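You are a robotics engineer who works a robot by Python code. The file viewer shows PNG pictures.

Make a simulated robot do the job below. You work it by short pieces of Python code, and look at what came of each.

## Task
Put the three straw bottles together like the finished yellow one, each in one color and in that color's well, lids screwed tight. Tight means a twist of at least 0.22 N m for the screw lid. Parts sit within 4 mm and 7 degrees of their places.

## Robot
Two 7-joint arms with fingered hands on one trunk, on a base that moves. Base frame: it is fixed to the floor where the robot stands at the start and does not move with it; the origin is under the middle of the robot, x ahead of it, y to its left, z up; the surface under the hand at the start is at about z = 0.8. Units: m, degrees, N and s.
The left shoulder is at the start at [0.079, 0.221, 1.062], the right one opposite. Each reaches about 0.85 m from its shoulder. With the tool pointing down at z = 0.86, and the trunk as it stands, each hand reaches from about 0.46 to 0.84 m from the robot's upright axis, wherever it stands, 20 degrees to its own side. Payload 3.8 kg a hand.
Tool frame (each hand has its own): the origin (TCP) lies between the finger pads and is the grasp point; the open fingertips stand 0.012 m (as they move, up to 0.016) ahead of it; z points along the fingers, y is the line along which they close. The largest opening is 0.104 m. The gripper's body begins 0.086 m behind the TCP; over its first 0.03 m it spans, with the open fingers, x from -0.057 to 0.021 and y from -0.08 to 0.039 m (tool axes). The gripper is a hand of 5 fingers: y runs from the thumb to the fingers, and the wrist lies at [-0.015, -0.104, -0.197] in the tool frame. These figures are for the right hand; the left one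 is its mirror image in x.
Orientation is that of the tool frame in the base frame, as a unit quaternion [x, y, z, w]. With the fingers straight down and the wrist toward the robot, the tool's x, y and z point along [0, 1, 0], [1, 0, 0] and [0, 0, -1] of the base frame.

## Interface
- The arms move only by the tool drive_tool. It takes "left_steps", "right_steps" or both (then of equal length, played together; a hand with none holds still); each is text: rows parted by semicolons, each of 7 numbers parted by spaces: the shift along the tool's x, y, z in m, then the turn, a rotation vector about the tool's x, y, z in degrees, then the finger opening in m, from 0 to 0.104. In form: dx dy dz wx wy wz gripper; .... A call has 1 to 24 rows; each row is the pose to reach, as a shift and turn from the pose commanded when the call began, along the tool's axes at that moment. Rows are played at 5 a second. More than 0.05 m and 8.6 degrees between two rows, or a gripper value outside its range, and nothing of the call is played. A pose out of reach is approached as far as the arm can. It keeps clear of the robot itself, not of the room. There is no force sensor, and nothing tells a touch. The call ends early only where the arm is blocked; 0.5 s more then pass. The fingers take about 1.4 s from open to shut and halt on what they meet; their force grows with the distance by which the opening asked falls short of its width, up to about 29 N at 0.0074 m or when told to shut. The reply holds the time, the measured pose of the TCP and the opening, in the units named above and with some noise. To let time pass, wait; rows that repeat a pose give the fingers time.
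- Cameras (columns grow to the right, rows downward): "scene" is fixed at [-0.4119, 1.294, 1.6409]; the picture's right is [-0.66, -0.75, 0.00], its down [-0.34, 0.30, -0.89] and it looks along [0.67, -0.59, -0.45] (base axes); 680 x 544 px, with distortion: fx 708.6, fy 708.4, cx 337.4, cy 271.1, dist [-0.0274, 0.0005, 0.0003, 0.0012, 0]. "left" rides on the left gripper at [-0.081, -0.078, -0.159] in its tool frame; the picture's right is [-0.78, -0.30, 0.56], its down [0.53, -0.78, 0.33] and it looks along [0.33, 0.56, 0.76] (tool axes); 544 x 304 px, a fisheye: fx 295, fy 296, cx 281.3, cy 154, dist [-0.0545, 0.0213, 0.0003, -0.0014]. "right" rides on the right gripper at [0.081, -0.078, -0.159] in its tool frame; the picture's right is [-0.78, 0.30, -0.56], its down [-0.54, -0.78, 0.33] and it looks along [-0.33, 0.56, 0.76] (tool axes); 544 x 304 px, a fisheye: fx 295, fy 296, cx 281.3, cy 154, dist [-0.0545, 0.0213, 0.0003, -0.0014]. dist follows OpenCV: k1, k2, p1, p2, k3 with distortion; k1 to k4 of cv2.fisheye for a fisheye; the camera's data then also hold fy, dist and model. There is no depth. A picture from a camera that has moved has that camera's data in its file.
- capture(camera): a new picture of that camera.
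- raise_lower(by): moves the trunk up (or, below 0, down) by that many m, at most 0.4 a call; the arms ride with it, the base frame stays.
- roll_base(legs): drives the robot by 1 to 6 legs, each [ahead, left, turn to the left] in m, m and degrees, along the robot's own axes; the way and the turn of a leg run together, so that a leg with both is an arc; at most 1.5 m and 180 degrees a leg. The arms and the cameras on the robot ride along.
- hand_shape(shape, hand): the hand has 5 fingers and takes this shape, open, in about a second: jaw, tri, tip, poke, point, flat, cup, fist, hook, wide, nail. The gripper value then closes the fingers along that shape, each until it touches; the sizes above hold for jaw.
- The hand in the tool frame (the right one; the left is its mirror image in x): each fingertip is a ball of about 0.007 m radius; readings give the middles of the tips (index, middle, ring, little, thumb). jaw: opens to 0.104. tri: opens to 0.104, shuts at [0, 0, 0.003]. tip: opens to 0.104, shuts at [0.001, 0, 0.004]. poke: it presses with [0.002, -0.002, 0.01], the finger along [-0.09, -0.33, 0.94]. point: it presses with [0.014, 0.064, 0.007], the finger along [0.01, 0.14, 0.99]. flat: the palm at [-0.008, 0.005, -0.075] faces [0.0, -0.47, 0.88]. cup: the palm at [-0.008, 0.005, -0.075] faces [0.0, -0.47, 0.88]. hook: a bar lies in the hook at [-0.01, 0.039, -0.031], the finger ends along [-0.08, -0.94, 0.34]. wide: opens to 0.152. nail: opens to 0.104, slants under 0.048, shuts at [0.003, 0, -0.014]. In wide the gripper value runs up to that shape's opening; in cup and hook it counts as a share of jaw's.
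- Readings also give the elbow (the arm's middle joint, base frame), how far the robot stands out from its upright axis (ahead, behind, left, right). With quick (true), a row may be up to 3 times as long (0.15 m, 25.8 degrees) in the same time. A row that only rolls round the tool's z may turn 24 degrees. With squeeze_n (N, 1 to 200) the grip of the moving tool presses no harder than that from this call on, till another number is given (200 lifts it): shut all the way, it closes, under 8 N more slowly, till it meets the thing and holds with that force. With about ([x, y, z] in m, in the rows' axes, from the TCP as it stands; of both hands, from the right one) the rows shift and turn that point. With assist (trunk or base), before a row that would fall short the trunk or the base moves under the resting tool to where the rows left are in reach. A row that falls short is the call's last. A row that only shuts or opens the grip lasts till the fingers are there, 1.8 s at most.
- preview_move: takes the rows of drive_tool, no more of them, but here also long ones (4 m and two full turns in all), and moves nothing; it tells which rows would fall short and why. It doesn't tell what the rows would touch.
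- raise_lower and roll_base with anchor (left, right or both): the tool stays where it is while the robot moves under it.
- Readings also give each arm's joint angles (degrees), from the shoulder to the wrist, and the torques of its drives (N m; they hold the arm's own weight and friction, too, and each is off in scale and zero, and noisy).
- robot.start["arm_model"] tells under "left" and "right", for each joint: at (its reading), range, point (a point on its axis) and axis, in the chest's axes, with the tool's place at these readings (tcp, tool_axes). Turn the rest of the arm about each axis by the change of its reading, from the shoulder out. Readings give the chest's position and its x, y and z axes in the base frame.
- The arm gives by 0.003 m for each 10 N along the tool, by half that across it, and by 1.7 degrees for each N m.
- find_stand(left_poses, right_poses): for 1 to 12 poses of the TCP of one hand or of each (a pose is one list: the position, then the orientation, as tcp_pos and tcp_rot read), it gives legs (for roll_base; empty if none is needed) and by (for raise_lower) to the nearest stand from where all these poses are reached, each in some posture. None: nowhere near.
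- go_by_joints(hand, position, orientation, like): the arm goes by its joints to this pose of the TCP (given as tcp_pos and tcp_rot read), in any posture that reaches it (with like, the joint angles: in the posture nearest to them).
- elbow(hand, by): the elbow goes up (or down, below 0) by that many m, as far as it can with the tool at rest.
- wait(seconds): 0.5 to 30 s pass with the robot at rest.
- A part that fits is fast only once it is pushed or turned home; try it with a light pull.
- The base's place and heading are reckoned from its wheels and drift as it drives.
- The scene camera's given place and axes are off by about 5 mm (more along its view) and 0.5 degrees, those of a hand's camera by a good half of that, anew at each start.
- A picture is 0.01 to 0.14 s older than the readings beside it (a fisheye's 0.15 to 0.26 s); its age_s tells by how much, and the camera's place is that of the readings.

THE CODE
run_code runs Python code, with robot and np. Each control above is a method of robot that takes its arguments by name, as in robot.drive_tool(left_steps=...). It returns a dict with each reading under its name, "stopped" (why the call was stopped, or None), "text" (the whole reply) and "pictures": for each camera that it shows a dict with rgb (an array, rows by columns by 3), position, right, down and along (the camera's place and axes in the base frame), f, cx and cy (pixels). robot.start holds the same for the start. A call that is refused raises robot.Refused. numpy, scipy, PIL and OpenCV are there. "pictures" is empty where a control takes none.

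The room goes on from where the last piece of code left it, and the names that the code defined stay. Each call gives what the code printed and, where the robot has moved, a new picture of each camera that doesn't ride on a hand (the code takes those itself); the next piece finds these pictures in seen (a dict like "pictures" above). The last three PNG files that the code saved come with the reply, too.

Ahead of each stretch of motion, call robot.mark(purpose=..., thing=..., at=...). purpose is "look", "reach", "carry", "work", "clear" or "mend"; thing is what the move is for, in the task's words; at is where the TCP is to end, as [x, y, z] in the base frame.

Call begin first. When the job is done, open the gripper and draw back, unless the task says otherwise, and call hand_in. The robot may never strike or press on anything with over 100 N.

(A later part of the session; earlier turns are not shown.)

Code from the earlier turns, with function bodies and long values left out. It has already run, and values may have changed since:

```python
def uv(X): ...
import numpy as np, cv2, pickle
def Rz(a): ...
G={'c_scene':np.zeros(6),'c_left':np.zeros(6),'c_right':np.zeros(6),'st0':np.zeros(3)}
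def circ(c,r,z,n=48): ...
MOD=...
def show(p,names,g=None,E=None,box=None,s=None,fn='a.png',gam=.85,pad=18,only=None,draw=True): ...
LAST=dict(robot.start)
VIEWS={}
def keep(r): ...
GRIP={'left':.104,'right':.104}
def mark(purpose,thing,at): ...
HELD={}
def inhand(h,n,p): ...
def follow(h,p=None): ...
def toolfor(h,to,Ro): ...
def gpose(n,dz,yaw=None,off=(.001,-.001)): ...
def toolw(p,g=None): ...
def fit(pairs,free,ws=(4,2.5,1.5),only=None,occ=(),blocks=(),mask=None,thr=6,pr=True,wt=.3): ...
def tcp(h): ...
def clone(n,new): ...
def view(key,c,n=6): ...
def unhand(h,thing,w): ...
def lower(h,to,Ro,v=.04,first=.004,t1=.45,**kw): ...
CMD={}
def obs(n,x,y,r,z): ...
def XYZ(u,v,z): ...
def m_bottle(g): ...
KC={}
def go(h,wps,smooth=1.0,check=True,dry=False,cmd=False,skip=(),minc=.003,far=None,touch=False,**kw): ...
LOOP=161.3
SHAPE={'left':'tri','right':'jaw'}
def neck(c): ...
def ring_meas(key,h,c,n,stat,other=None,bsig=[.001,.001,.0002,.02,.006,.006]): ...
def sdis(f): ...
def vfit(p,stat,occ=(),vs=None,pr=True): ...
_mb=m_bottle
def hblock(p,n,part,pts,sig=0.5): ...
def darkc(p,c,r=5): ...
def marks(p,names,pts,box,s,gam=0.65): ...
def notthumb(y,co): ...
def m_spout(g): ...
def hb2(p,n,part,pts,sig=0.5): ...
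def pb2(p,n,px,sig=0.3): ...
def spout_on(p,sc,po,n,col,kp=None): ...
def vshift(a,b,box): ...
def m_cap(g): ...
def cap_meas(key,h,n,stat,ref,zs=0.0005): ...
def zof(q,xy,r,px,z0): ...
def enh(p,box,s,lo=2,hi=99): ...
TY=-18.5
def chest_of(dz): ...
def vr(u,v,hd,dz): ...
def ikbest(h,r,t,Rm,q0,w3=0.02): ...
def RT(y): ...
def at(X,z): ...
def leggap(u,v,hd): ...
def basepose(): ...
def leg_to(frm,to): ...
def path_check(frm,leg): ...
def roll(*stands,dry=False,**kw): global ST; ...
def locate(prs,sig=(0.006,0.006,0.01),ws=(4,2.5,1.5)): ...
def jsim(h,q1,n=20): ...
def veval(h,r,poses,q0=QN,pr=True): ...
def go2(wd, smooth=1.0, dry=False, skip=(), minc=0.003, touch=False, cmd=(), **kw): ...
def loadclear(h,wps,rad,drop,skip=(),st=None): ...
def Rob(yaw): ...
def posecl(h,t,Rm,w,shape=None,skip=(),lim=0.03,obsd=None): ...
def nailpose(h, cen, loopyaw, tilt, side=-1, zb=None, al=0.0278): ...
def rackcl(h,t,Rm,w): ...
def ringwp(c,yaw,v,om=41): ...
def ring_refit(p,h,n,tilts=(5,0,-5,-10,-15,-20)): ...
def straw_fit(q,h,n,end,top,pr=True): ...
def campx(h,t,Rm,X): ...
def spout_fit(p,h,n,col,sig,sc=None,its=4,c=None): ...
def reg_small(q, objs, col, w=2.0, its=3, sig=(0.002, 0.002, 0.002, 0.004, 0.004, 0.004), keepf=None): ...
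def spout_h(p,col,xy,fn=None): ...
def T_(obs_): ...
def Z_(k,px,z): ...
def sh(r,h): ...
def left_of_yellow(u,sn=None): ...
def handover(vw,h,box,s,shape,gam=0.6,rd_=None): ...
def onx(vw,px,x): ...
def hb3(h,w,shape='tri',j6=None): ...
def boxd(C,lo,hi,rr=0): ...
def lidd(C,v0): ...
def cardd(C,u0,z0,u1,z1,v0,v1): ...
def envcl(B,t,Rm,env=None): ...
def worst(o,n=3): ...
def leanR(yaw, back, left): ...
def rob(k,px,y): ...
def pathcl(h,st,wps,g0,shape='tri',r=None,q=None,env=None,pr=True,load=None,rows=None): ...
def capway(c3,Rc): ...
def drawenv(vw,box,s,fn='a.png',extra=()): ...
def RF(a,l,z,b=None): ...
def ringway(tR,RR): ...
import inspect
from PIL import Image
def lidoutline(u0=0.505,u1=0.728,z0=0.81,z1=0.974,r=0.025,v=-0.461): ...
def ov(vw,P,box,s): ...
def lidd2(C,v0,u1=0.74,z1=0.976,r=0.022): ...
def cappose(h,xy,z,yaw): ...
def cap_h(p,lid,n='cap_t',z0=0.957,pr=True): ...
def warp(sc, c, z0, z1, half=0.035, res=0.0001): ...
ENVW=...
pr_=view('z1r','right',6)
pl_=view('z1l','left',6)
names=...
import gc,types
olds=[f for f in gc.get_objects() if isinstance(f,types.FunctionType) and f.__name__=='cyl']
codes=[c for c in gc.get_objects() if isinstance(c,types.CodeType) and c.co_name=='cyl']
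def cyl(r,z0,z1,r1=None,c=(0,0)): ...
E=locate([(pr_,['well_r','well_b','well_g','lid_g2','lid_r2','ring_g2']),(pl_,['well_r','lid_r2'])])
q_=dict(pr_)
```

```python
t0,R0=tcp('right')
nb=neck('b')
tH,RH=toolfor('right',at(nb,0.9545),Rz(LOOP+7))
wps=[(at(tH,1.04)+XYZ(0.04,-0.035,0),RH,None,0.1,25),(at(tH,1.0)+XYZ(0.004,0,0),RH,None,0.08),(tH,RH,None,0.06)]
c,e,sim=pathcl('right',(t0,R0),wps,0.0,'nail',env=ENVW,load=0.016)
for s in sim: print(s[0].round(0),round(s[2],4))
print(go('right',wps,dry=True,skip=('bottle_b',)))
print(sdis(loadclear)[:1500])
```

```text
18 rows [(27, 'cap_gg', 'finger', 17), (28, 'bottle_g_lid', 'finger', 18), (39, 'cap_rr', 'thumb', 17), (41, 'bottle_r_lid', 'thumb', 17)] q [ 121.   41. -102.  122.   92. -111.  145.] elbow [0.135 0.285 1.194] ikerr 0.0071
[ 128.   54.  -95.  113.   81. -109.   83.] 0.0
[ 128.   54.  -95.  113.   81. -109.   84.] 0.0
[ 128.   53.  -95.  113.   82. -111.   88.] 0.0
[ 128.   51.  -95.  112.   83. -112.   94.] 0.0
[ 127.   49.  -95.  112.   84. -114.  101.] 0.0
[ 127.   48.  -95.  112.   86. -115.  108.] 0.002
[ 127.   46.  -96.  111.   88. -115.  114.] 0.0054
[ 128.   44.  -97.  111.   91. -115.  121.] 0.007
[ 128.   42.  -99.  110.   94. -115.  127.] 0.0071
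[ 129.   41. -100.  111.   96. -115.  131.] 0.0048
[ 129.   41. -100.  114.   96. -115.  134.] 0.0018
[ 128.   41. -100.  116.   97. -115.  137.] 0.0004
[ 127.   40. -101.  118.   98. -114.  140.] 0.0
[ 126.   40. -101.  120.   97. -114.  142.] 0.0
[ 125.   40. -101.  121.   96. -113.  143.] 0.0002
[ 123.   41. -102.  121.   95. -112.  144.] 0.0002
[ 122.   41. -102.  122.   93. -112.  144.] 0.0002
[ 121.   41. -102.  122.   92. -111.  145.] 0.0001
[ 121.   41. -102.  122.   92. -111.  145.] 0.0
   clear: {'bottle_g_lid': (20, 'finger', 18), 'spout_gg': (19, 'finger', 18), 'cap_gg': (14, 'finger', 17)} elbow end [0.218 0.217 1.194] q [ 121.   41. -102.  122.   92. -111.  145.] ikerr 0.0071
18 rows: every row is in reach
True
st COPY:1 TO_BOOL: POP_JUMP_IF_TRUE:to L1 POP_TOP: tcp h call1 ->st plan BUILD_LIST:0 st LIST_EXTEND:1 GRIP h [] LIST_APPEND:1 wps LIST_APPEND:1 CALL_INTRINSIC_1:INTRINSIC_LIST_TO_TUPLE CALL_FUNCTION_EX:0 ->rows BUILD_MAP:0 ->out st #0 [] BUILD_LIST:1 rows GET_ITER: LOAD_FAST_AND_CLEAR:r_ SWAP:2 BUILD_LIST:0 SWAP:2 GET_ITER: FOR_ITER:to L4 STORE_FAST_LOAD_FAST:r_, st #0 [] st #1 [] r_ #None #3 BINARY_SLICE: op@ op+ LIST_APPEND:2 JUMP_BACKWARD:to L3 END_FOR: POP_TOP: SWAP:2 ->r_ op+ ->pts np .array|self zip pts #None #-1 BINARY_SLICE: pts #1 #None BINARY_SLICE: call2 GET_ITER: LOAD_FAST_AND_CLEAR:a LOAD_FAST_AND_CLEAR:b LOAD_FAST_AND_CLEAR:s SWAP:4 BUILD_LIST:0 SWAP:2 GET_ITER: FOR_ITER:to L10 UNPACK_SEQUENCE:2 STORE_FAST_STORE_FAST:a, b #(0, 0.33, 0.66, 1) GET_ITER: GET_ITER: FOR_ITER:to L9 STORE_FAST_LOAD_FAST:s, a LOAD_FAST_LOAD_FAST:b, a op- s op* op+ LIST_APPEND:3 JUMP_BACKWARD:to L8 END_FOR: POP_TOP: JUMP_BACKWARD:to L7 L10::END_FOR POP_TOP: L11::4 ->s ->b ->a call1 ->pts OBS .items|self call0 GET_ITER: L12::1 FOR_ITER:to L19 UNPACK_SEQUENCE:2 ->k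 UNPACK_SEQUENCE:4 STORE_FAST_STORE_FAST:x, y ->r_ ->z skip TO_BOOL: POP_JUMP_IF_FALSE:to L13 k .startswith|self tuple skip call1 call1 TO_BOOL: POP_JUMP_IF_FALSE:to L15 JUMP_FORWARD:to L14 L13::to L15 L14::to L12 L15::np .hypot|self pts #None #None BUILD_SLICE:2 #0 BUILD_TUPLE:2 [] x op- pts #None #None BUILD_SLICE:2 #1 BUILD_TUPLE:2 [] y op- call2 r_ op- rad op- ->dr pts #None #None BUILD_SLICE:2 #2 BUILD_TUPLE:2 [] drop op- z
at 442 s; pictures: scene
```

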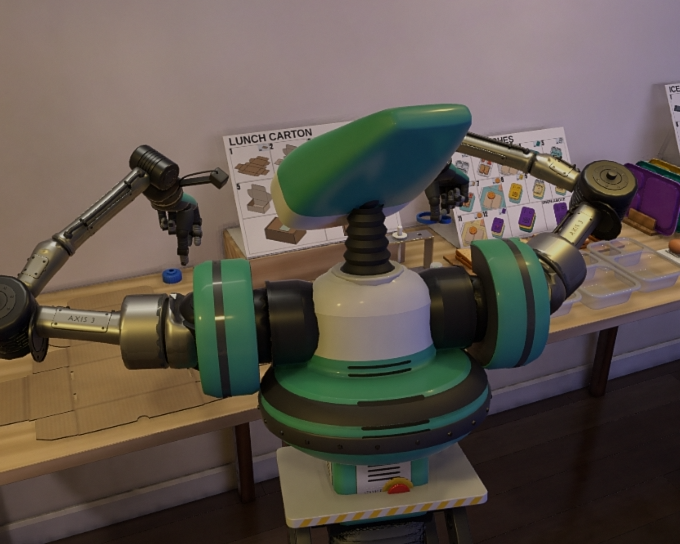

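```python
w1=toolfor('right',at(nb,1.035)+XYZ(0.004,-0.02,0),Rz(LOOP+7+24)); w2=toolfor('right',at(nb,0.99),Rz(LOOP+7+8))
wps=[(w1[0],w1[1],None,0.1,25),(w2[0],w2[1],None,0.08,25),(tH,RH,None,0.06,20)]
c,e,sim=pathcl('right',(t0,R0),wps,0.0,'nail',env=ENVW,load=0.016)
print([int(s[0][5]) for s in sim])
if e<0.002 and c>15:
    mark('carry','blue ring',toolfor('right',at(nb,0.9235),Rz(LOOP+7))[0])
    r=go('right',wps,skip=('bottle_b',))
    p=ring_meas('rb1','right','b','ring_bh',['well_b','well_g','well_r','lid_g2','ring_g2'])
    Image.fromarray(p['rgb'].astype('uint8')).resize((1088,608)).save('b.png')
```

```text
14 rows [(27, 'cap_gg', 'finger', 13), (28, 'bottle_g_lid', 'finger', 14), (39, 'cap_rr', 'thumb', 13), (41, 'bottle_r_lid', 'thumb', 14)] q [ 116.   41.  -97.  122.   90. -115.  145.] elbow [0.138 0.281 1.175] ikerr 0.0001
[-109, -109, -109, -110, -111, -111, -112, -112, -113, -114, -114, -114, -114, -114, -114]
   clear: {'bottle_g_lid': (20, 'finger', 14), 'spout_gg': (19, 'finger', 13), 'cap_gg': (14, 'finger', 13)} elbow end [0.22  0.213 1.175] q [ 116.   41.  -97.  122.   90. -115.  145.] ikerr 0.0001
right t=445.4 tcp [0.4396 0.372  0.9514] yaw -101.16 tilt [-4.2   8.14] grip 0.0147 q [135.7, 36.9, -117.2, 122.7, 99.1, -99.8, 143.6] tq [12.23, -0.7, 6.53, -2.64, -0.23, -0.6, 0.01]
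   actual-aim uvz mm [ 0.4  0.3 -0.3] deg [ 0.12 -0.23  0.07] | actual-cmd [ 0.4  0.3 -0.3] [ 0.12 -0.23  0.07] elbow [0.214, 0.2415, 1.2488]
med res 0.102 n 150
ring_bh [0.4684 0.3654 0.9549] [168.12   0.36  -0.76] moved [ 0.2  0.  -0. ] sd [0.32 0.3  0.77] [3.46 0.83 1.05]
in hand ring_bh [ 0.0289 -0.     -0.0058] yaw -90.74 axis [-6.34 -6.71]
med res 0.158 n 211
bottle_b [0.4672 0.3659 0.8158] [-19.64  -0.04  -0.09] moved [-0.4  0.  -0. ] sd [0.5  0.45 0.19] [0.53 0.24 0.26]
ring-neck uvz mm [ 1.6  -0.04 10.63] tilt about u,v [ 0.6 -0.6  0. ]
at 445 s; pictures: scene, a.png, b.png
```

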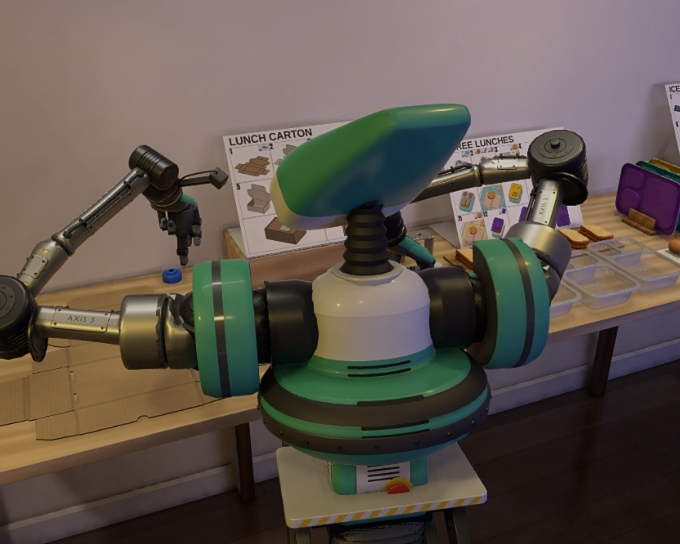

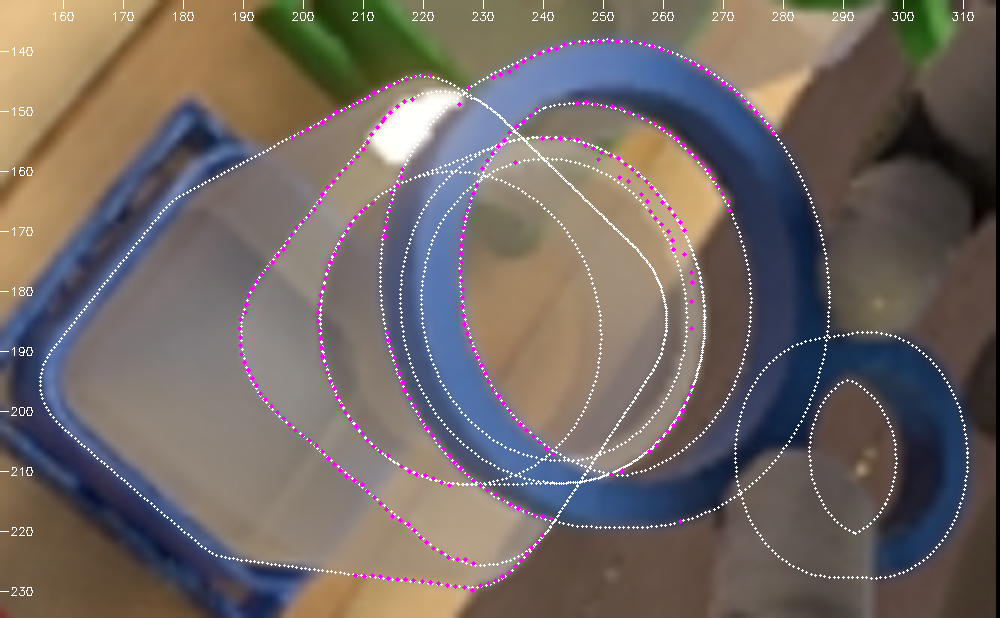

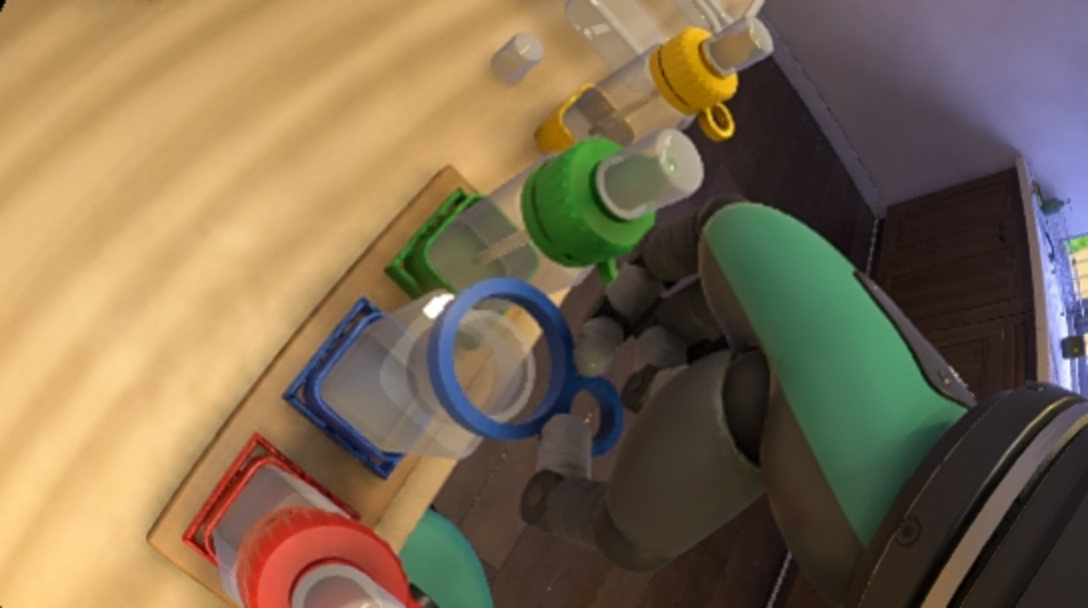

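```python
def kin_target(h,n,goal):
    # goal is in the picture's frame; shift it by the difference between the arm's and the picture's idea of the held thing
    vis=G[n][:3].copy(); t,Rm=tcp(h); kin=t+Rm@HELD[h][1]
    return np.array(goal)+kin-vis
nb=neck('b')
to=kin_target('right','ring_bh',nb+[0,0,0.002]); print(to,nb)
r=lower('right',to,Rz(LOOP+7),v=0.02,first=0.003,skip=('bottle_b',))
p=ring_meas('rb2','right','b','ring_bh',['well_b','well_g','well_r','lid_g2','ring_g2'])
```

```text
[0.4669 0.366  0.9463] [0.4669 0.366  0.9443]
   clear: {'bottle_g_neck': (27, 'finger', 6), 'bottle_g_lid': (15, 'finger', 6), 'spout_gg': (18, 'finger', 0), 'cap_gg': (14, 'finger', 0)} elbow end [0.216 0.239 1.246] q [ 135.   36. -117.  123.   98. -100.  144.] ikerr 0.0004
right t=446.6 tcp [0.438  0.3726 0.9436] yaw -101.23 tilt [-5.24  7.74] grip 0.0147 q [134.8, 36.1, -117.7, 122.7, 98.8, -99.9, 144.2] tq [11.86, -1.75, 6.25, -2.55, -0.33, -0.56, 0.06]
   actual-aim uvz mm [-0.4  0.6 -0.2] deg [-0.13  0.25 -0.23] | actual-cmd [0.1 0.3 0.2] [-0.06  0.12 -0.09] elbow [0.2183, 0.24, 1.2502]
med res 0.111 n 149
ring_bh [0.4657 0.3659 0.9474] [168.31  -0.11   0.18] moved [0. 0. 0.] sd [0.34 0.33 0.84] [3.48 0.86 1.14]
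in hand ring_bh [ 0.0289 -0.     -0.0058] yaw -90.49 axis [-6.49 -6.73]
med res 0.161 n 221
bottle_b [0.4674 0.3658 0.8157] [-19.44  -0.11  -0.1 ] moved [ 0.3 -0.1 -0. ] sd [0.49 0.44 0.19] [0.52 0.23 0.25]
ring-neck uvz mm [-1.31 -0.64  3.12] tilt about u,v [-0.2  0.1  0. ]
at 447 s; pictures: scene, a.png
```

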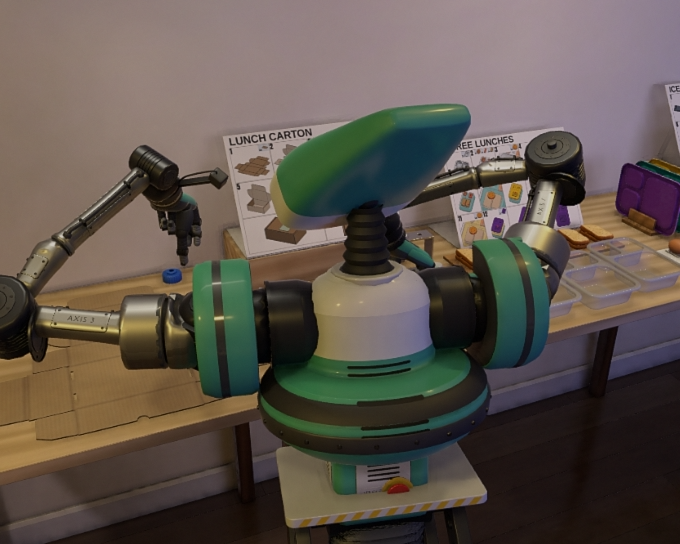

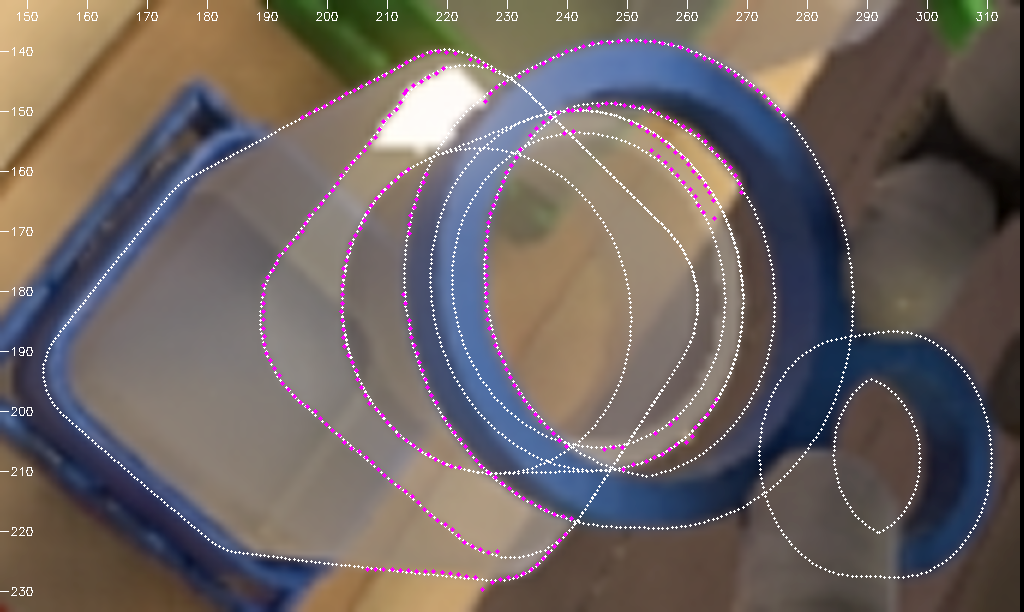

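```python
def nudge(h,d,v=0.02,first=0.001,t1=0.4,dR=None,**kw):
    # relative move from the pose last asked for: sideways first, then down
    t,Rm=CMD[h]; d=np.array(d,float); Rn=Rm if dR is None else dR@Rm
    mid=t+np.r_[d[:2],max(d[2],-first)]
    return go(h,[(mid,Rn,None,max(np.linalg.norm(mid-t)/t1,0.001)),(t+d,Rn,None,v)],cmd=True,**kw)
off=G['ring_bh'][:3]-neck('b')
r=nudge('right',[-off[0]*0.85,-off[1]*0.85,-off[2]-0.004],skip=('bottle_b',))
p=ring_meas('rb3','right','b','ring_bh',['well_b','well_g','well_r','lid_g2','ring_g2'])
```

```text
clear: {'bottle_g_neck': (21, 'finger', 6), 'ring_g_band': (28, 'finger', 6), 'bottle_g_lid': (9, 'finger', 6), 'spout_gg': (19, 'finger', 0), 'cap_gg': (14, 'finger', 0)} elbow end [0.22  0.239 1.243] q [ 134.   36. -118.  123.   98.  -99.  144.] ikerr 0.0004
right t=448.0 tcp [0.4387 0.3718 0.9357] yaw -101.23 tilt [-5.26  7.79] grip 0.0147 q [133.9, 35.9, -118.2, 122.5, 97.9, -99.3, 144.4] tq [12.42, -0.62, 6.47, -2.32, -0.36, -0.5, 0.06]
   actual-aim uvz mm [-0.6 -0.4 -1. ] deg [-0.08  0.29 -0.24] | actual-cmd [-0.1 -0.8 -0.6] [ 0.01  0.11 -0.06] elbow [0.2219, 0.2377, 1.2443]
med res 0.165 n 136
ring_bh [0.4672 0.365  0.9395] [167.35  -0.18   0.29] moved [-0.1  0.1  0.1] sd [0.35 0.3  0.76] [1.01 0.92 1.18]
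in hand ring_bh [ 0.0288 -0.0001 -0.0059] yaw -91.46 axis [-6.4  -6.88]
med res 0.161 n 177
bottle_b [0.4672 0.3656 0.8157] [-19.35  -0.06  -0.07] moved [-0.2 -0.2 -0. ] sd [0.46 0.42 0.19] [0.52 0.22 0.23]
ring-neck uvz mm [ 0.41 -0.68 -4.71] tilt about u,v [-0.3  0.2  0. ]
at 448 s; pictures: scene, a.png
```

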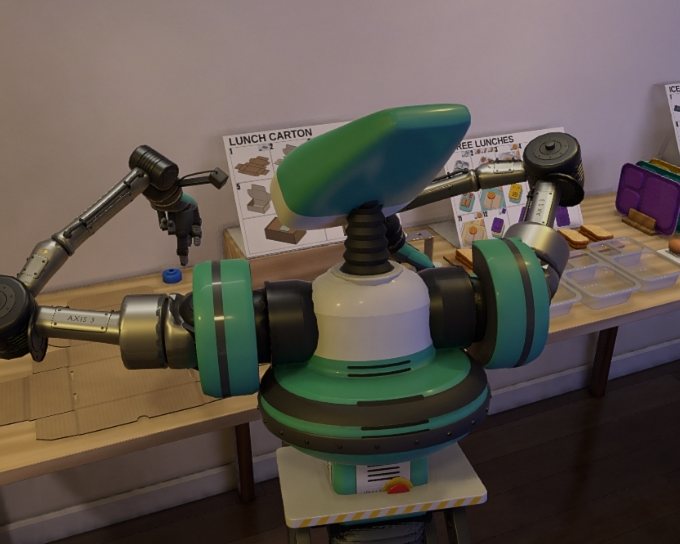

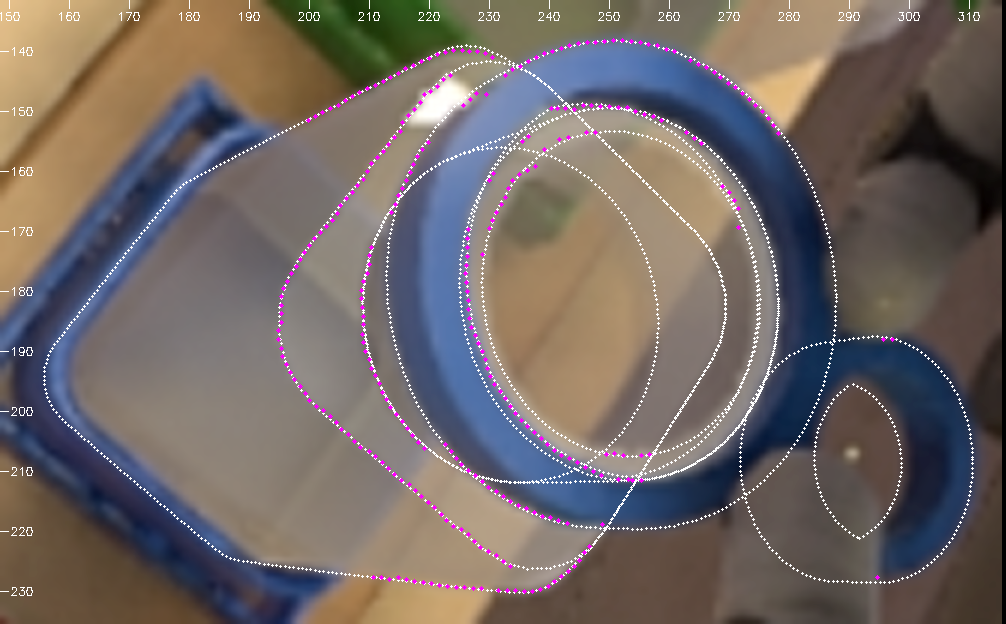

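```python
off=G['ring_bh'][:3]-neck('b')
r=nudge('right',[-off[0]*0.6,-off[1]*0.6,0.9222-G['ring_bh'][2]-0.0003],v=0.025,first=0.004,t1=0.25,skip=('bottle_b',),minc=-0.002)
p=ring_meas('rb4','right','b','ring_bh',['well_b','well_g','well_r','lid_g2','ring_g2'])
Image.fromarray(p['rgb'].astype('uint8')).crop((180,40,420,260)).resize((1200,1100),Image.BICUBIC).save('b.png')
print(worst(envcl(hb3('right',0.03,'nail'),*tcp('right'),ENVW),4))
```

```text
clear: {'bottle_g': (23, 'finger', 7), 'bottle_g_neck': (11, 'finger', 7), 'ring_g_loop': (29, 'curl', 7), 'ring_g_band': (16, 'finger', 7), 'bottle_g_lid': (3, 'finger', 5), 'spout_gg': (19, 'finger', 0), 'cap_gg': (15, 'finger', 0)} elbow end [0.225 0.237 1.235] q [ 132.   36. -119.  123.   96.  -98.  146.] ikerr 0.0004
right t=449.6 tcp [0.4388 0.3727 0.9186] yaw -101.17 tilt [-5.26  7.76] grip 0.0147 q [131.9, 35.3, -119.2, 122.7, 95.9, -97.8, 145.7] tq [12.44, -0.66, 6.23, -2.16, -0.31, -0.49, 0.03]
   actual-aim uvz mm [-0.6 -0.  -0.4] deg [-0.11  0.27 -0.18] | actual-cmd [ 0.1 -0.   0.2] [-0.02  0.06  0.02] elbow [0.2254, 0.2369, 1.2348]
med res 0.127 n 85
ring_bh [0.4671 0.3657 0.9224] [167.2   -0.89  -0.16] moved [ 0.  -0.1  0.1] sd [0.41 0.26 0.76] [4.1  1.05 2.37]
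in hand ring_bh [ 0.0288 -0.     -0.006 ] yaw -91.59 axis [-6.97 -7.45]
med res 0.142 n 143
bottle_b [0.4671 0.3657 0.8157] [-19.05  -0.12  -0.09] moved [-0.1  0.   0. ] sd [0.44 0.38 0.19] [0.52 0.2  0.21]
ring-neck uvz mm [  0.22  -0.13 -21.81] tilt about u,v [-0.8 -0.4  0. ]
[(10, 'bottle_g_lid', 'finger'), (21, 'cap_gg', 'finger'), (24, 'bottle_g', 'finger'), (26, 'bottle_r_lid', 'thumb')]
at 450 s; pictures: scene, a.png, b.png
```

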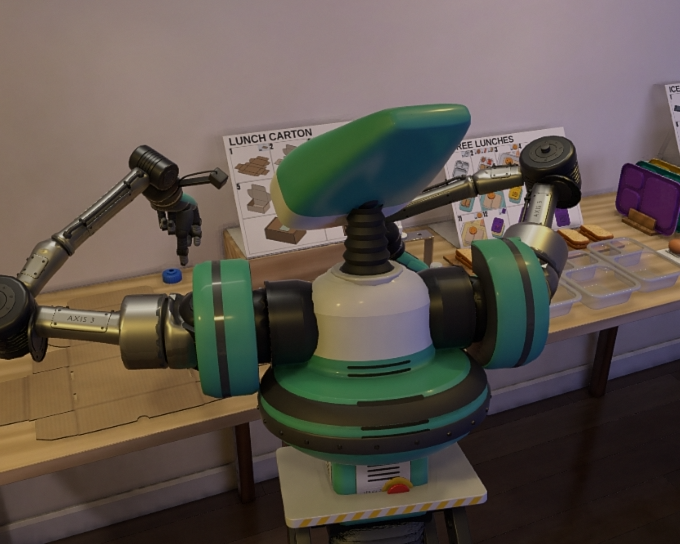

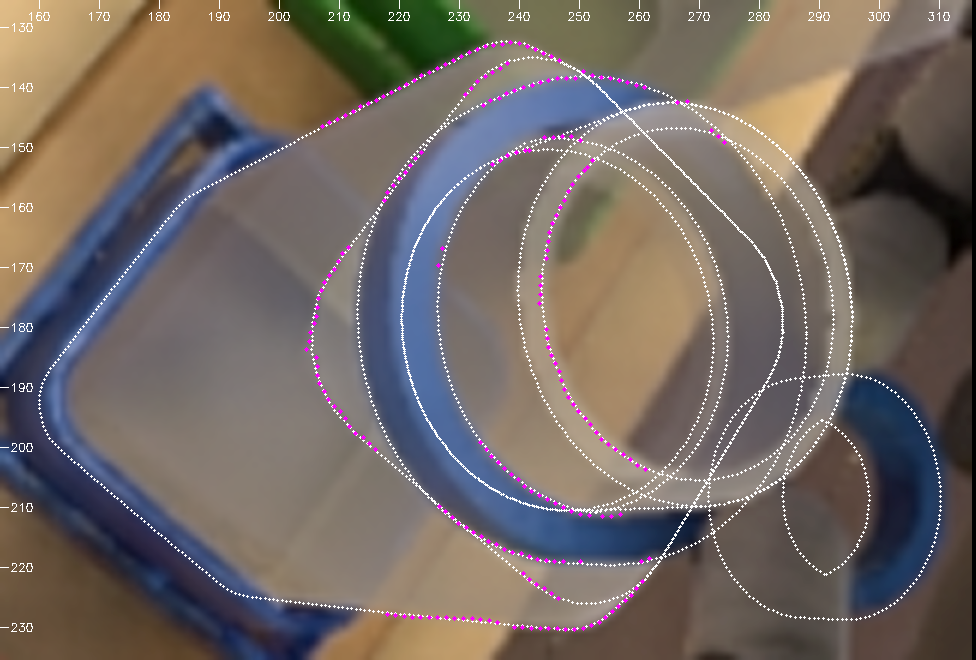

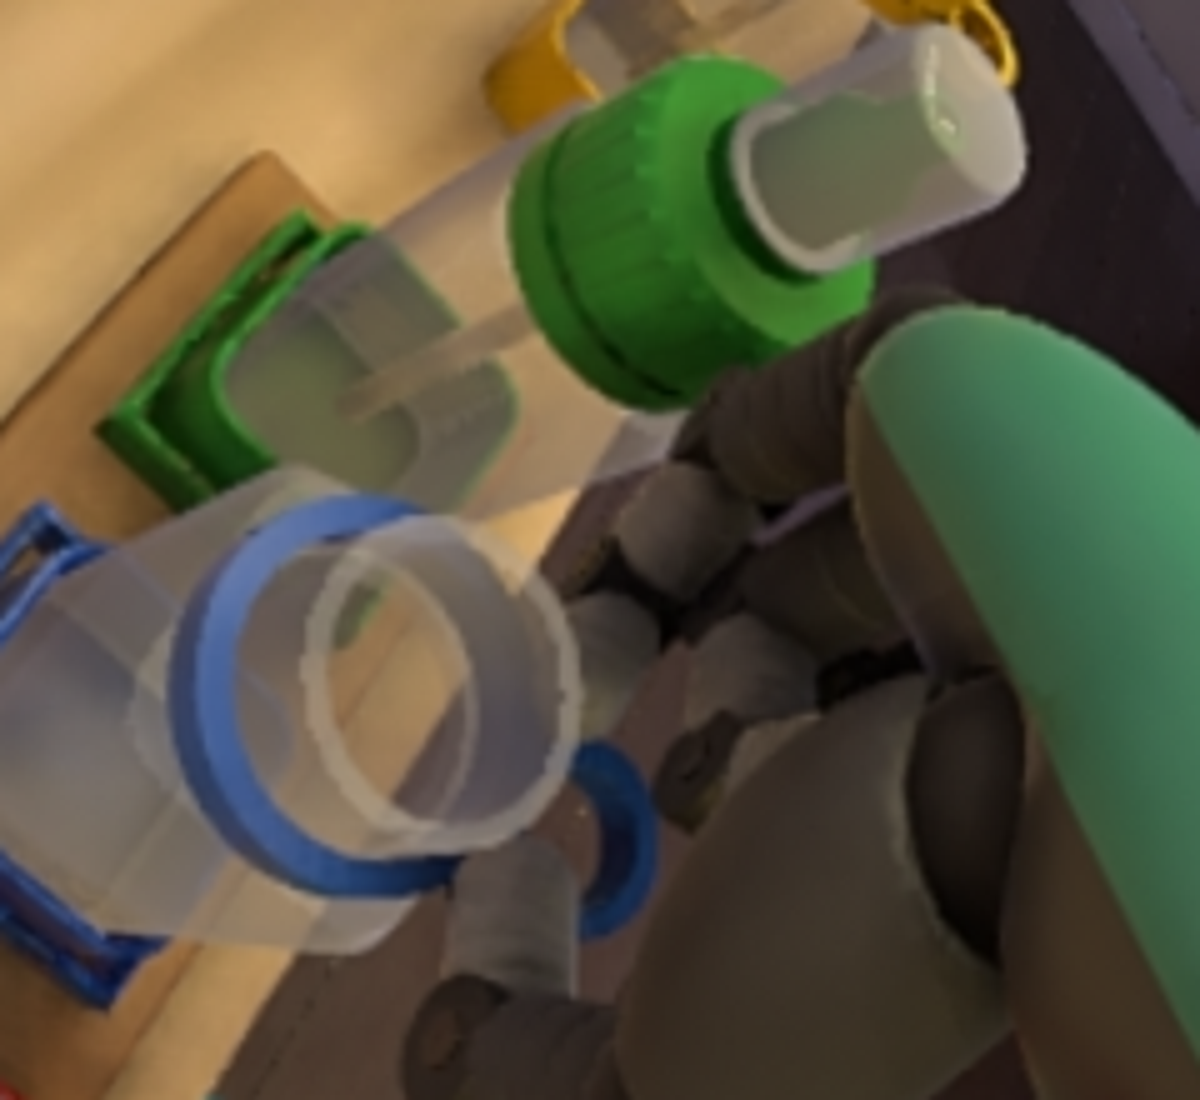

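```python
print(sdis(gpose)); print(G['straw_2'],uv(G['straw_2'][:3]))
t0,R0=tcp('right')
for yaw in (-10,-20,-30):
    tS,RS_=gpose('straw_2',0.0145,TY+yaw,off=(-0.0002,-0.0015))
    print(yaw,uv(tS),posecl('right',tS,RS_,0.03,'tri',skip=('straw_2',),lim=0.05))
    tb=at(neck('b'),0.9443+0.017)
    veval('right',LAST,[('grasp',tS,RS_),('up',tS+[0,0,0.15],RS_),('over',at(tb,1.087),RS_),('in',tb,RS_)],q0=np.array(LAST['right_joint angles']))
    print(worst(envcl(hb3('right',0.032,'tri'),tb,RS_,ENVW),3))
```

```text
yaw POP_JUMP_IF_NOT_NONE:to L1 np .degrees|self G n [] #3 [] call1 JUMP_FORWARD:to L2 yaw ->y Rdown y call1 ->Rm G n [] #None #3 BINARY_SLICE: #0 #0 dz BUILD_LIST:3 op+ Rm np .array|self BUILD_LIST:0 off LIST_EXTEND:1 #0 LIST_APPEND:1 call1 op@ op- Rm BUILD_TUPLE:2 RETURN_VALUE:
[0.6972 0.1204 0.92   0.     0.     0.    ] [0.6229 0.3354 0.92  ]
-10 [0.6245 0.3354 0.9345] {'card': (38, 'finger'), 'rack': (13, 'thumb')}
   right grasp [ 114   26 -119   48  102  -46   20] 
   right up [ 124   18 -118   32  113  -62    8] 
   right over [ 154   58 -112  130   93  -77   67] 
   right in [ 139   61 -119  139   69  -70   79] 
[(28, 'cap_gg', 'curl'), (44, 'bottle_g_lid', 'curl'), (57, 'bottle_r_lid', 'finger')]
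-20 [0.6244 0.3351 0.9345] {'card': (38, 'finger'), 'rack': (13, 'thumb')}
   right grasp [ 114   25 -119   50   94  -49   36] 
   right up [ 124   17 -115   34  103  -64   23] 
   right over [ 161   53 -118  129   94  -78   78] 
   right in [ 139   56 -119  139   69  -75   91] 
[(23, 'cap_gg', 'curl'), (42, 'bottle_g_lid', 'curl'), (53, 'bottle_r_lid', 'thumb')]
-30 [0.6243 0.3349 0.9345] {'card': (40, 'finger'), 'rack': (13, 'thumb')}
   right grasp [ 114   22 -119   49   88  -54   49] 
   right up [ 124   15 -117   33   99  -67   34] 
   right over [ 158   49 -115  128   93  -85   89] 
   right in [ 140   51 -119  138   71  -81  102] 
[(20, 'cap_gg', 'curl'), (38, 'bottle_g_lid', 'finger'), (48, 'bottle_r_lid', 'thumb')]
at 450 s; pictures: none, as the robot has not moved
```

```python
unhand('right','blue ring',0.029)
HELD.pop('right',None)
t0,R0=tcp('right')
tS,RS_=gpose('straw_2',0.0145,TY-20,off=(-0.0002,-0.0015))
p=view('rb5','right',6); p.pop('hm',None)
wps=[(t0+[0,0,0.02],R0,None,0.06),(t0+XYZ(0,0.003,0.085),R0,None,0.13),(XYZ(0.37,0.465,1.045),RT(-62),None,0.18,40),(at(tS,1.03)+XYZ(-0.05,0.01,0),RS_,None,0.2,40),(at(tS,0.995),RS_,None,0.1)]
c,e,sim=pathcl('right',(t0,R0),wps,0.029,'nail',env=ENVW)
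mark('clear','blue ring',wps[1][0])
r=go('right',wps[:2],skip=('bottle_b',),minc=-0.005,far=False)
p=view('rb6','right',6)
clone('ring_bh','ring_b2'); G['ring_b2']=np.r_[neck('b')[:2],0.9215,np.radians(167.5),0,0]
vfit(p,['well_b','well_g','well_r','lid_g2','ring_g2','lid_r2'],occ=['bottle_b'])
E=fit([(p,['ring_b2'])],{'ring_b2':(None,[0.001,0.001,0.001,0.2,0.02,0.02])},ws=(4,2.5,1.5),wt=0.1)
show(p,['ring_b2','bottle_b'],E=E,fn='a.png',pad=12)
```

```text
19 rows [(10, 'bottle_g_lid', 'finger', 0), (21, 'cap_gg', 'finger', 0), (24, 'bottle_g', 'finger', 0), (26, 'bottle_r_lid', 'thumb', 0)] q [ 119.   24. -117.   47.   97.  -55.   32.] elbow [0.192 0.35  1.19 ] ikerr 0.0001
   clear: {'bottle_g': (21, 'finger', 0), 'bottle_g_neck': (9, 'finger', 0), 'ring_g_loop': (29, 'curl', 0), 'ring_g_band': (14, 'finger', 0), 'bottle_g_lid': (1, 'finger', 0), 'spout_gg': (17, 'finger', 0), 'cap_gg': (13, 'finger', 0)} elbow end [0.201 0.254 1.279] q [ 143.   35. -116.  120.  107. -103.  139.] ikerr 0.0001
right t=452.9 tcp [0.4409 0.3769 1.0035] yaw -101.20 tilt [-5.19  7.77] grip 0.0296 q [143.4, 35.2, -116.1, 119.7, 106.9, -103.1, 139.3] tq [11.25, -1.72, 6.65, -3.93, -0.18, -0.62, 0.09]
   actual-aim uvz mm [ 0.8  2.8 -1.4] deg [ 0.04 -0.09 -0.04] | actual-cmd [0.8 1.7 0. ] [ 0.02 -0.03 -0.02] elbow [0.1997, 0.2533, 1.2781]
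med res 0.267 n 451
v_rb6 [-0.9 -0.1  0.1] [ 0.01 -0.11  0.04] sd [0.2 0.2 0.3] [0.05 0.04 0.05]
med res 0.189 n 129
ring_b2 [0.4676 0.366  0.9215] [168.17  -0.25   0.2 ] moved [0.6 0.1 0. ] sd [0.33 0.23 0.76] [0.86 0.91 0.84]
at 453 s; pictures: scene, a.png
```

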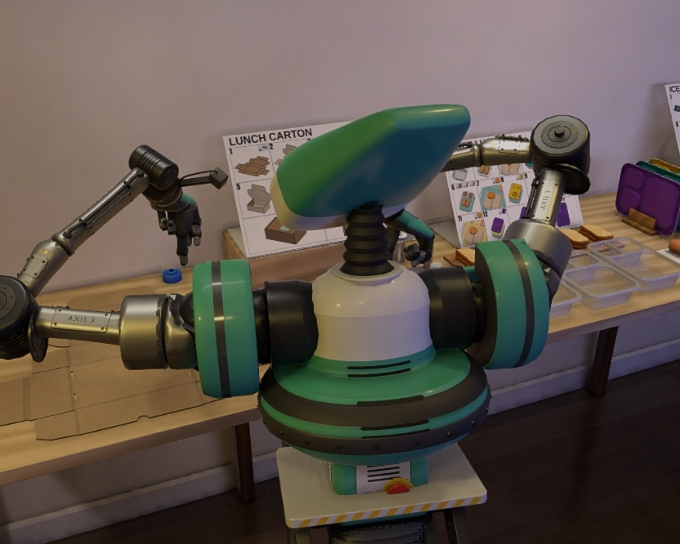

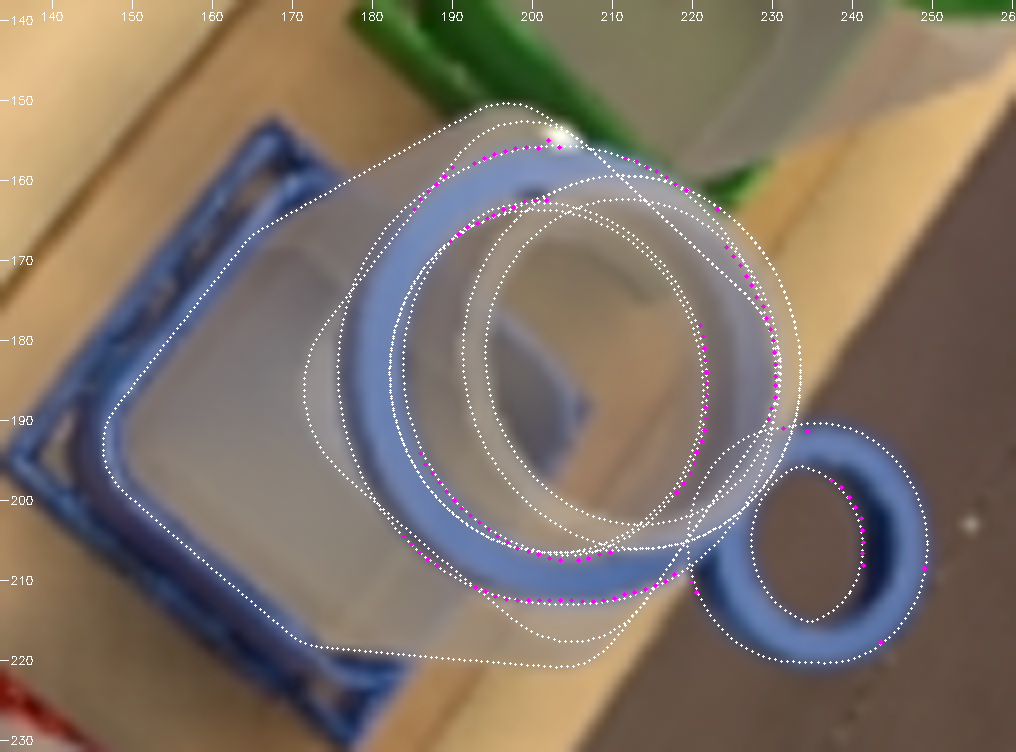

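```python
obs('ring_b_loop',*(G['ring_b2'][:2]+0.035*np.array([np.cos(G['ring_b2'][3]),np.sin(G['ring_b2'][3])])),0.014,0.929)
mark('reach','straw for the blue bottle',tS)
wps=[(XYZ(0.36,0.47,1.04),RT(-66),None,0.16,40),(at(tS,1.025)+XYZ(-0.06,0.02,0),RS_,None,0.2,40),(at(tS,0.99),RS_,None,0.1)]
r=go('right',wps)
print(posecl('right',*tcp('right'),0.104,'tri',lim=0.05))
keep(robot.hand_shape(shape='tri',hand='right')); SHAPE['right']='tri'; GRIP['right']=round(LAST['right_grip_width'],3)
p=view('sb1','right',6); p.pop('hm',None)
show(p,['straw_2'],fn='a.png',pad=25)
Image.fromarray(p['rgb'].astype('uint8')).resize((1088,608)).save('b.png')
```

```text
clear: {} elbow end [0.293 0.259 1.189] q [ 119.   24. -117.   48.   96.  -55.   33.] ikerr 0.0001
right t=456.4 tcp [0.6982 0.1193 0.9906] yaw -38.35 tilt [ 0.04 -0.02] grip 0.0296 q [115.8, 25.2, -110.5, 48.1, 90.6, -57.0, 32.5] tq [19.65, -1.61, 6.12, -3.07, -0.29, 0.69, -0.03]
   actual-aim uvz mm [-0.1 -0.5  0.6] deg [-0.   -0.04  0.15] | actual-cmd [-0.1 -0.5  0.6] [-0.   -0.04  0.15] elbow [0.2891, 0.2566, 1.1856]
{'card': (45, 'finger')}
at 457 s; pictures: scene, a.png, b.png
```

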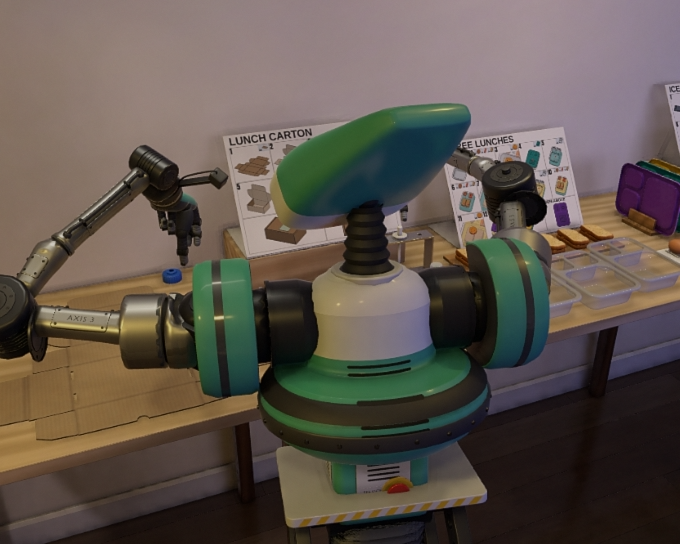

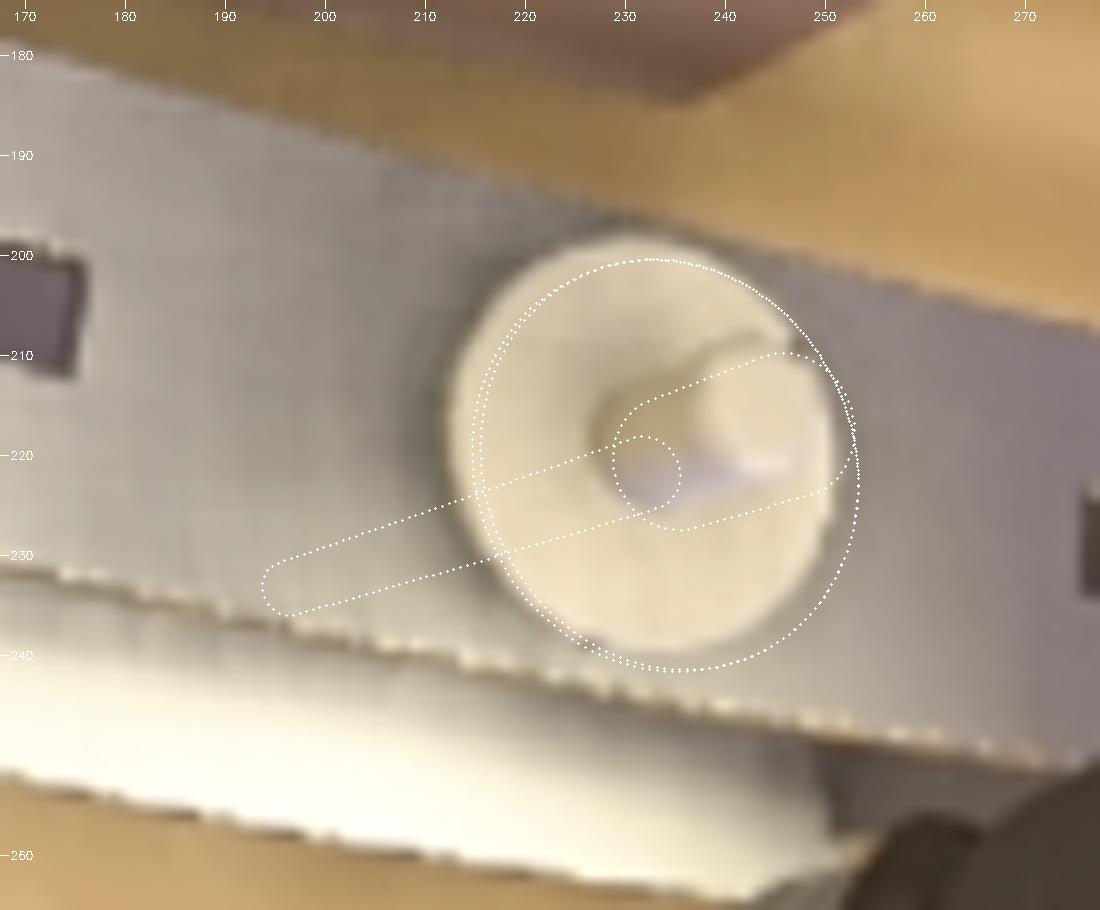

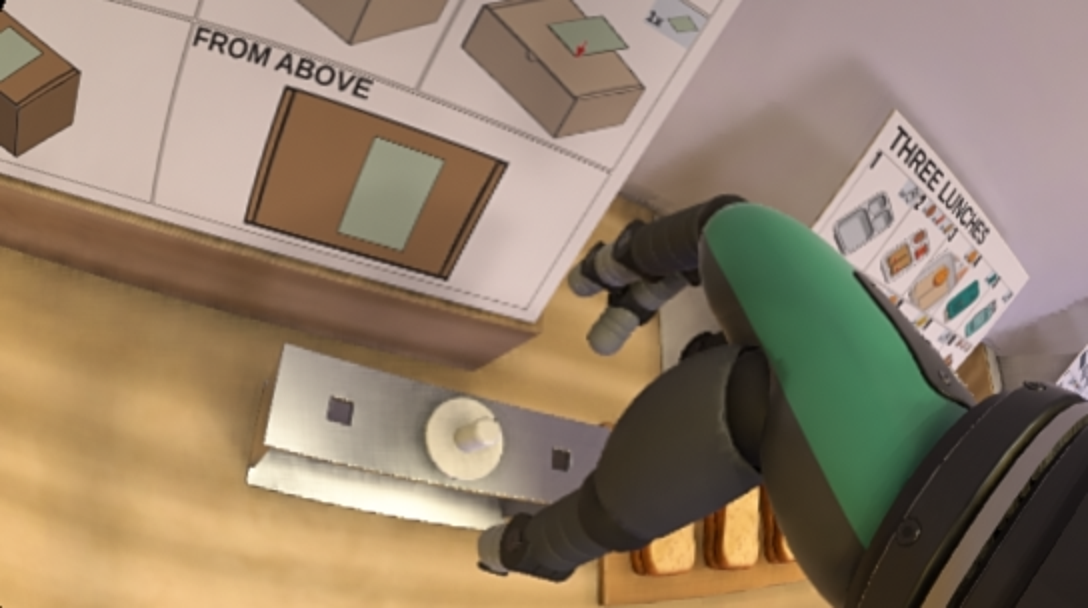

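```python
clone('straw_2','straw_bh')
E=fit([(p,['straw_bh'])],{'straw_bh':(None,[0.004,0.004,0.0005,0,0.01,0.01])},ws=(5,3,2,1.5),wt=0.1,thr=3,only={'straw':['disk','stub']})
show(p,['straw_bh'],E=E,fn='a.png',pad=10)
tS,RS_=gpose('straw_bh',0.0145,TY-20,off=(-0.0002,-0.0015))
print(uv(tS))
```

```text
med res 0.198 n 133
straw_bh [0.6993 0.1221 0.9198] [0.   0.15 0.12] moved [ 2.2  1.6 -0.2] sd [0.14 0.28 0.47] [0.   0.51 0.5 ]
[0.6259 0.3374 0.9343]
at 457 s; pictures: a.png
```

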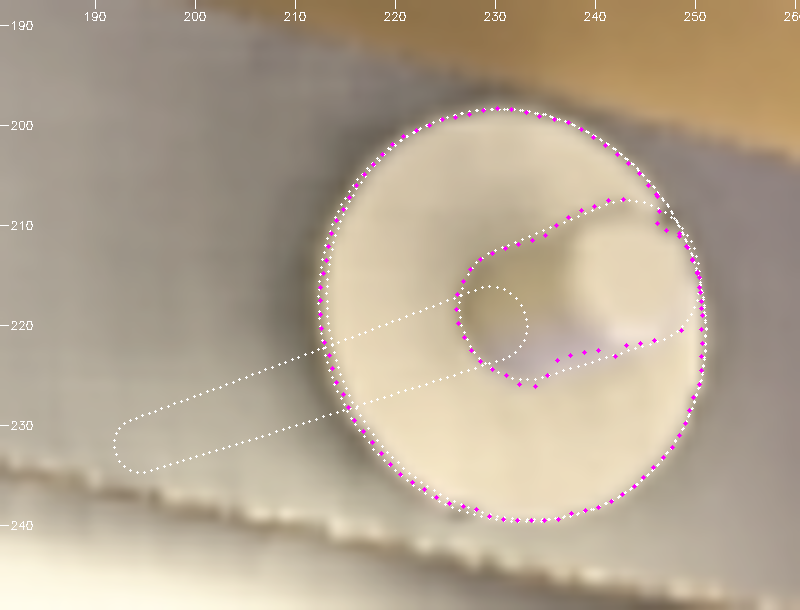

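```python
mark('reach','straw for the blue bottle',tS)
r=go('right',[(tS+[0,0,0.018],RS_,0.032,0.04),(tS,RS_,0.03,0.04)],skip=('straw_2',),squeeze_n=10)
p=view('sb2','right',6); p.pop('hm',None)
g0=G['straw_bh'].copy()
E=fit([(p,['straw_bh'])],{'straw_bh':(None,[0.002,0.002,0.0005,0,0.01,0.01])},ws=(3,2,1.5),wt=0.1,thr=3,only={'straw':['disk','stub']})
show(p,['straw_bh'],E=E,fn='a.png',pad=25)
t_,R_=toolw(p); print('straw in tool',R_.T@(G['straw_bh'][:3]-t_),LAST['right_fingertips'])
```

```text
clear: {'rack2': (25, 'finger', 10), 'rack3': (20, 'finger', 10), 'rack4': (15, 'thumb', 10), 'rack5': (13, 'thumb', 10), 'rack6': (13, 'thumb', 10), 'rack7': (13, 'thumb', 10), 'rack8': (14, 'thumb', 10), 'rack9': (19, 'thumb', 10), 'rack10': (28, 'thumb', 10)} elbow end [0.293 0.252 1.157] q [ 111.   26. -111.   50.   87.  -52.   36.] ikerr 0.0000
right t=459.7 tcp [0.7008 0.1212 0.9335] yaw -38.36 tilt [0.05 0.01] grip 0.0292 q [111.5, 25.2, -113.3, 49.5, 89.0, -51.2, 36.0] tq [20.24, -1.41, 5.88, -3.08, -0.34, 0.64, 0.03]
   actual-aim uvz mm [ 0.2 -0.  -0.8] deg [ 0.03 -0.04  0.14] | actual-cmd [ 0.2 -0.1 -0.4] [ 0.02 -0.07  0.24] elbow [0.2946, 0.2545, 1.1608]
med res 0.316 n 139
straw_bh [0.6988 0.1226 0.9197] [ 0.    0.08 -0.09] moved [-0.5  0.5 -0.1] sd [0.14 0.32 0.45] [0.   0.49 0.46]
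straw in tool [-0.0002 -0.0024  0.0139] [[0.0081, 0.0226, 0.0044], [-0.0089, 0.0228, 0.0044], [-0.0258, -0.0072, -0.055], [-0.0361, -0.0082, -0.0611], [0.0002, -0.0227, 0.0032]]
at 460 s; pictures: scene, a.png
```

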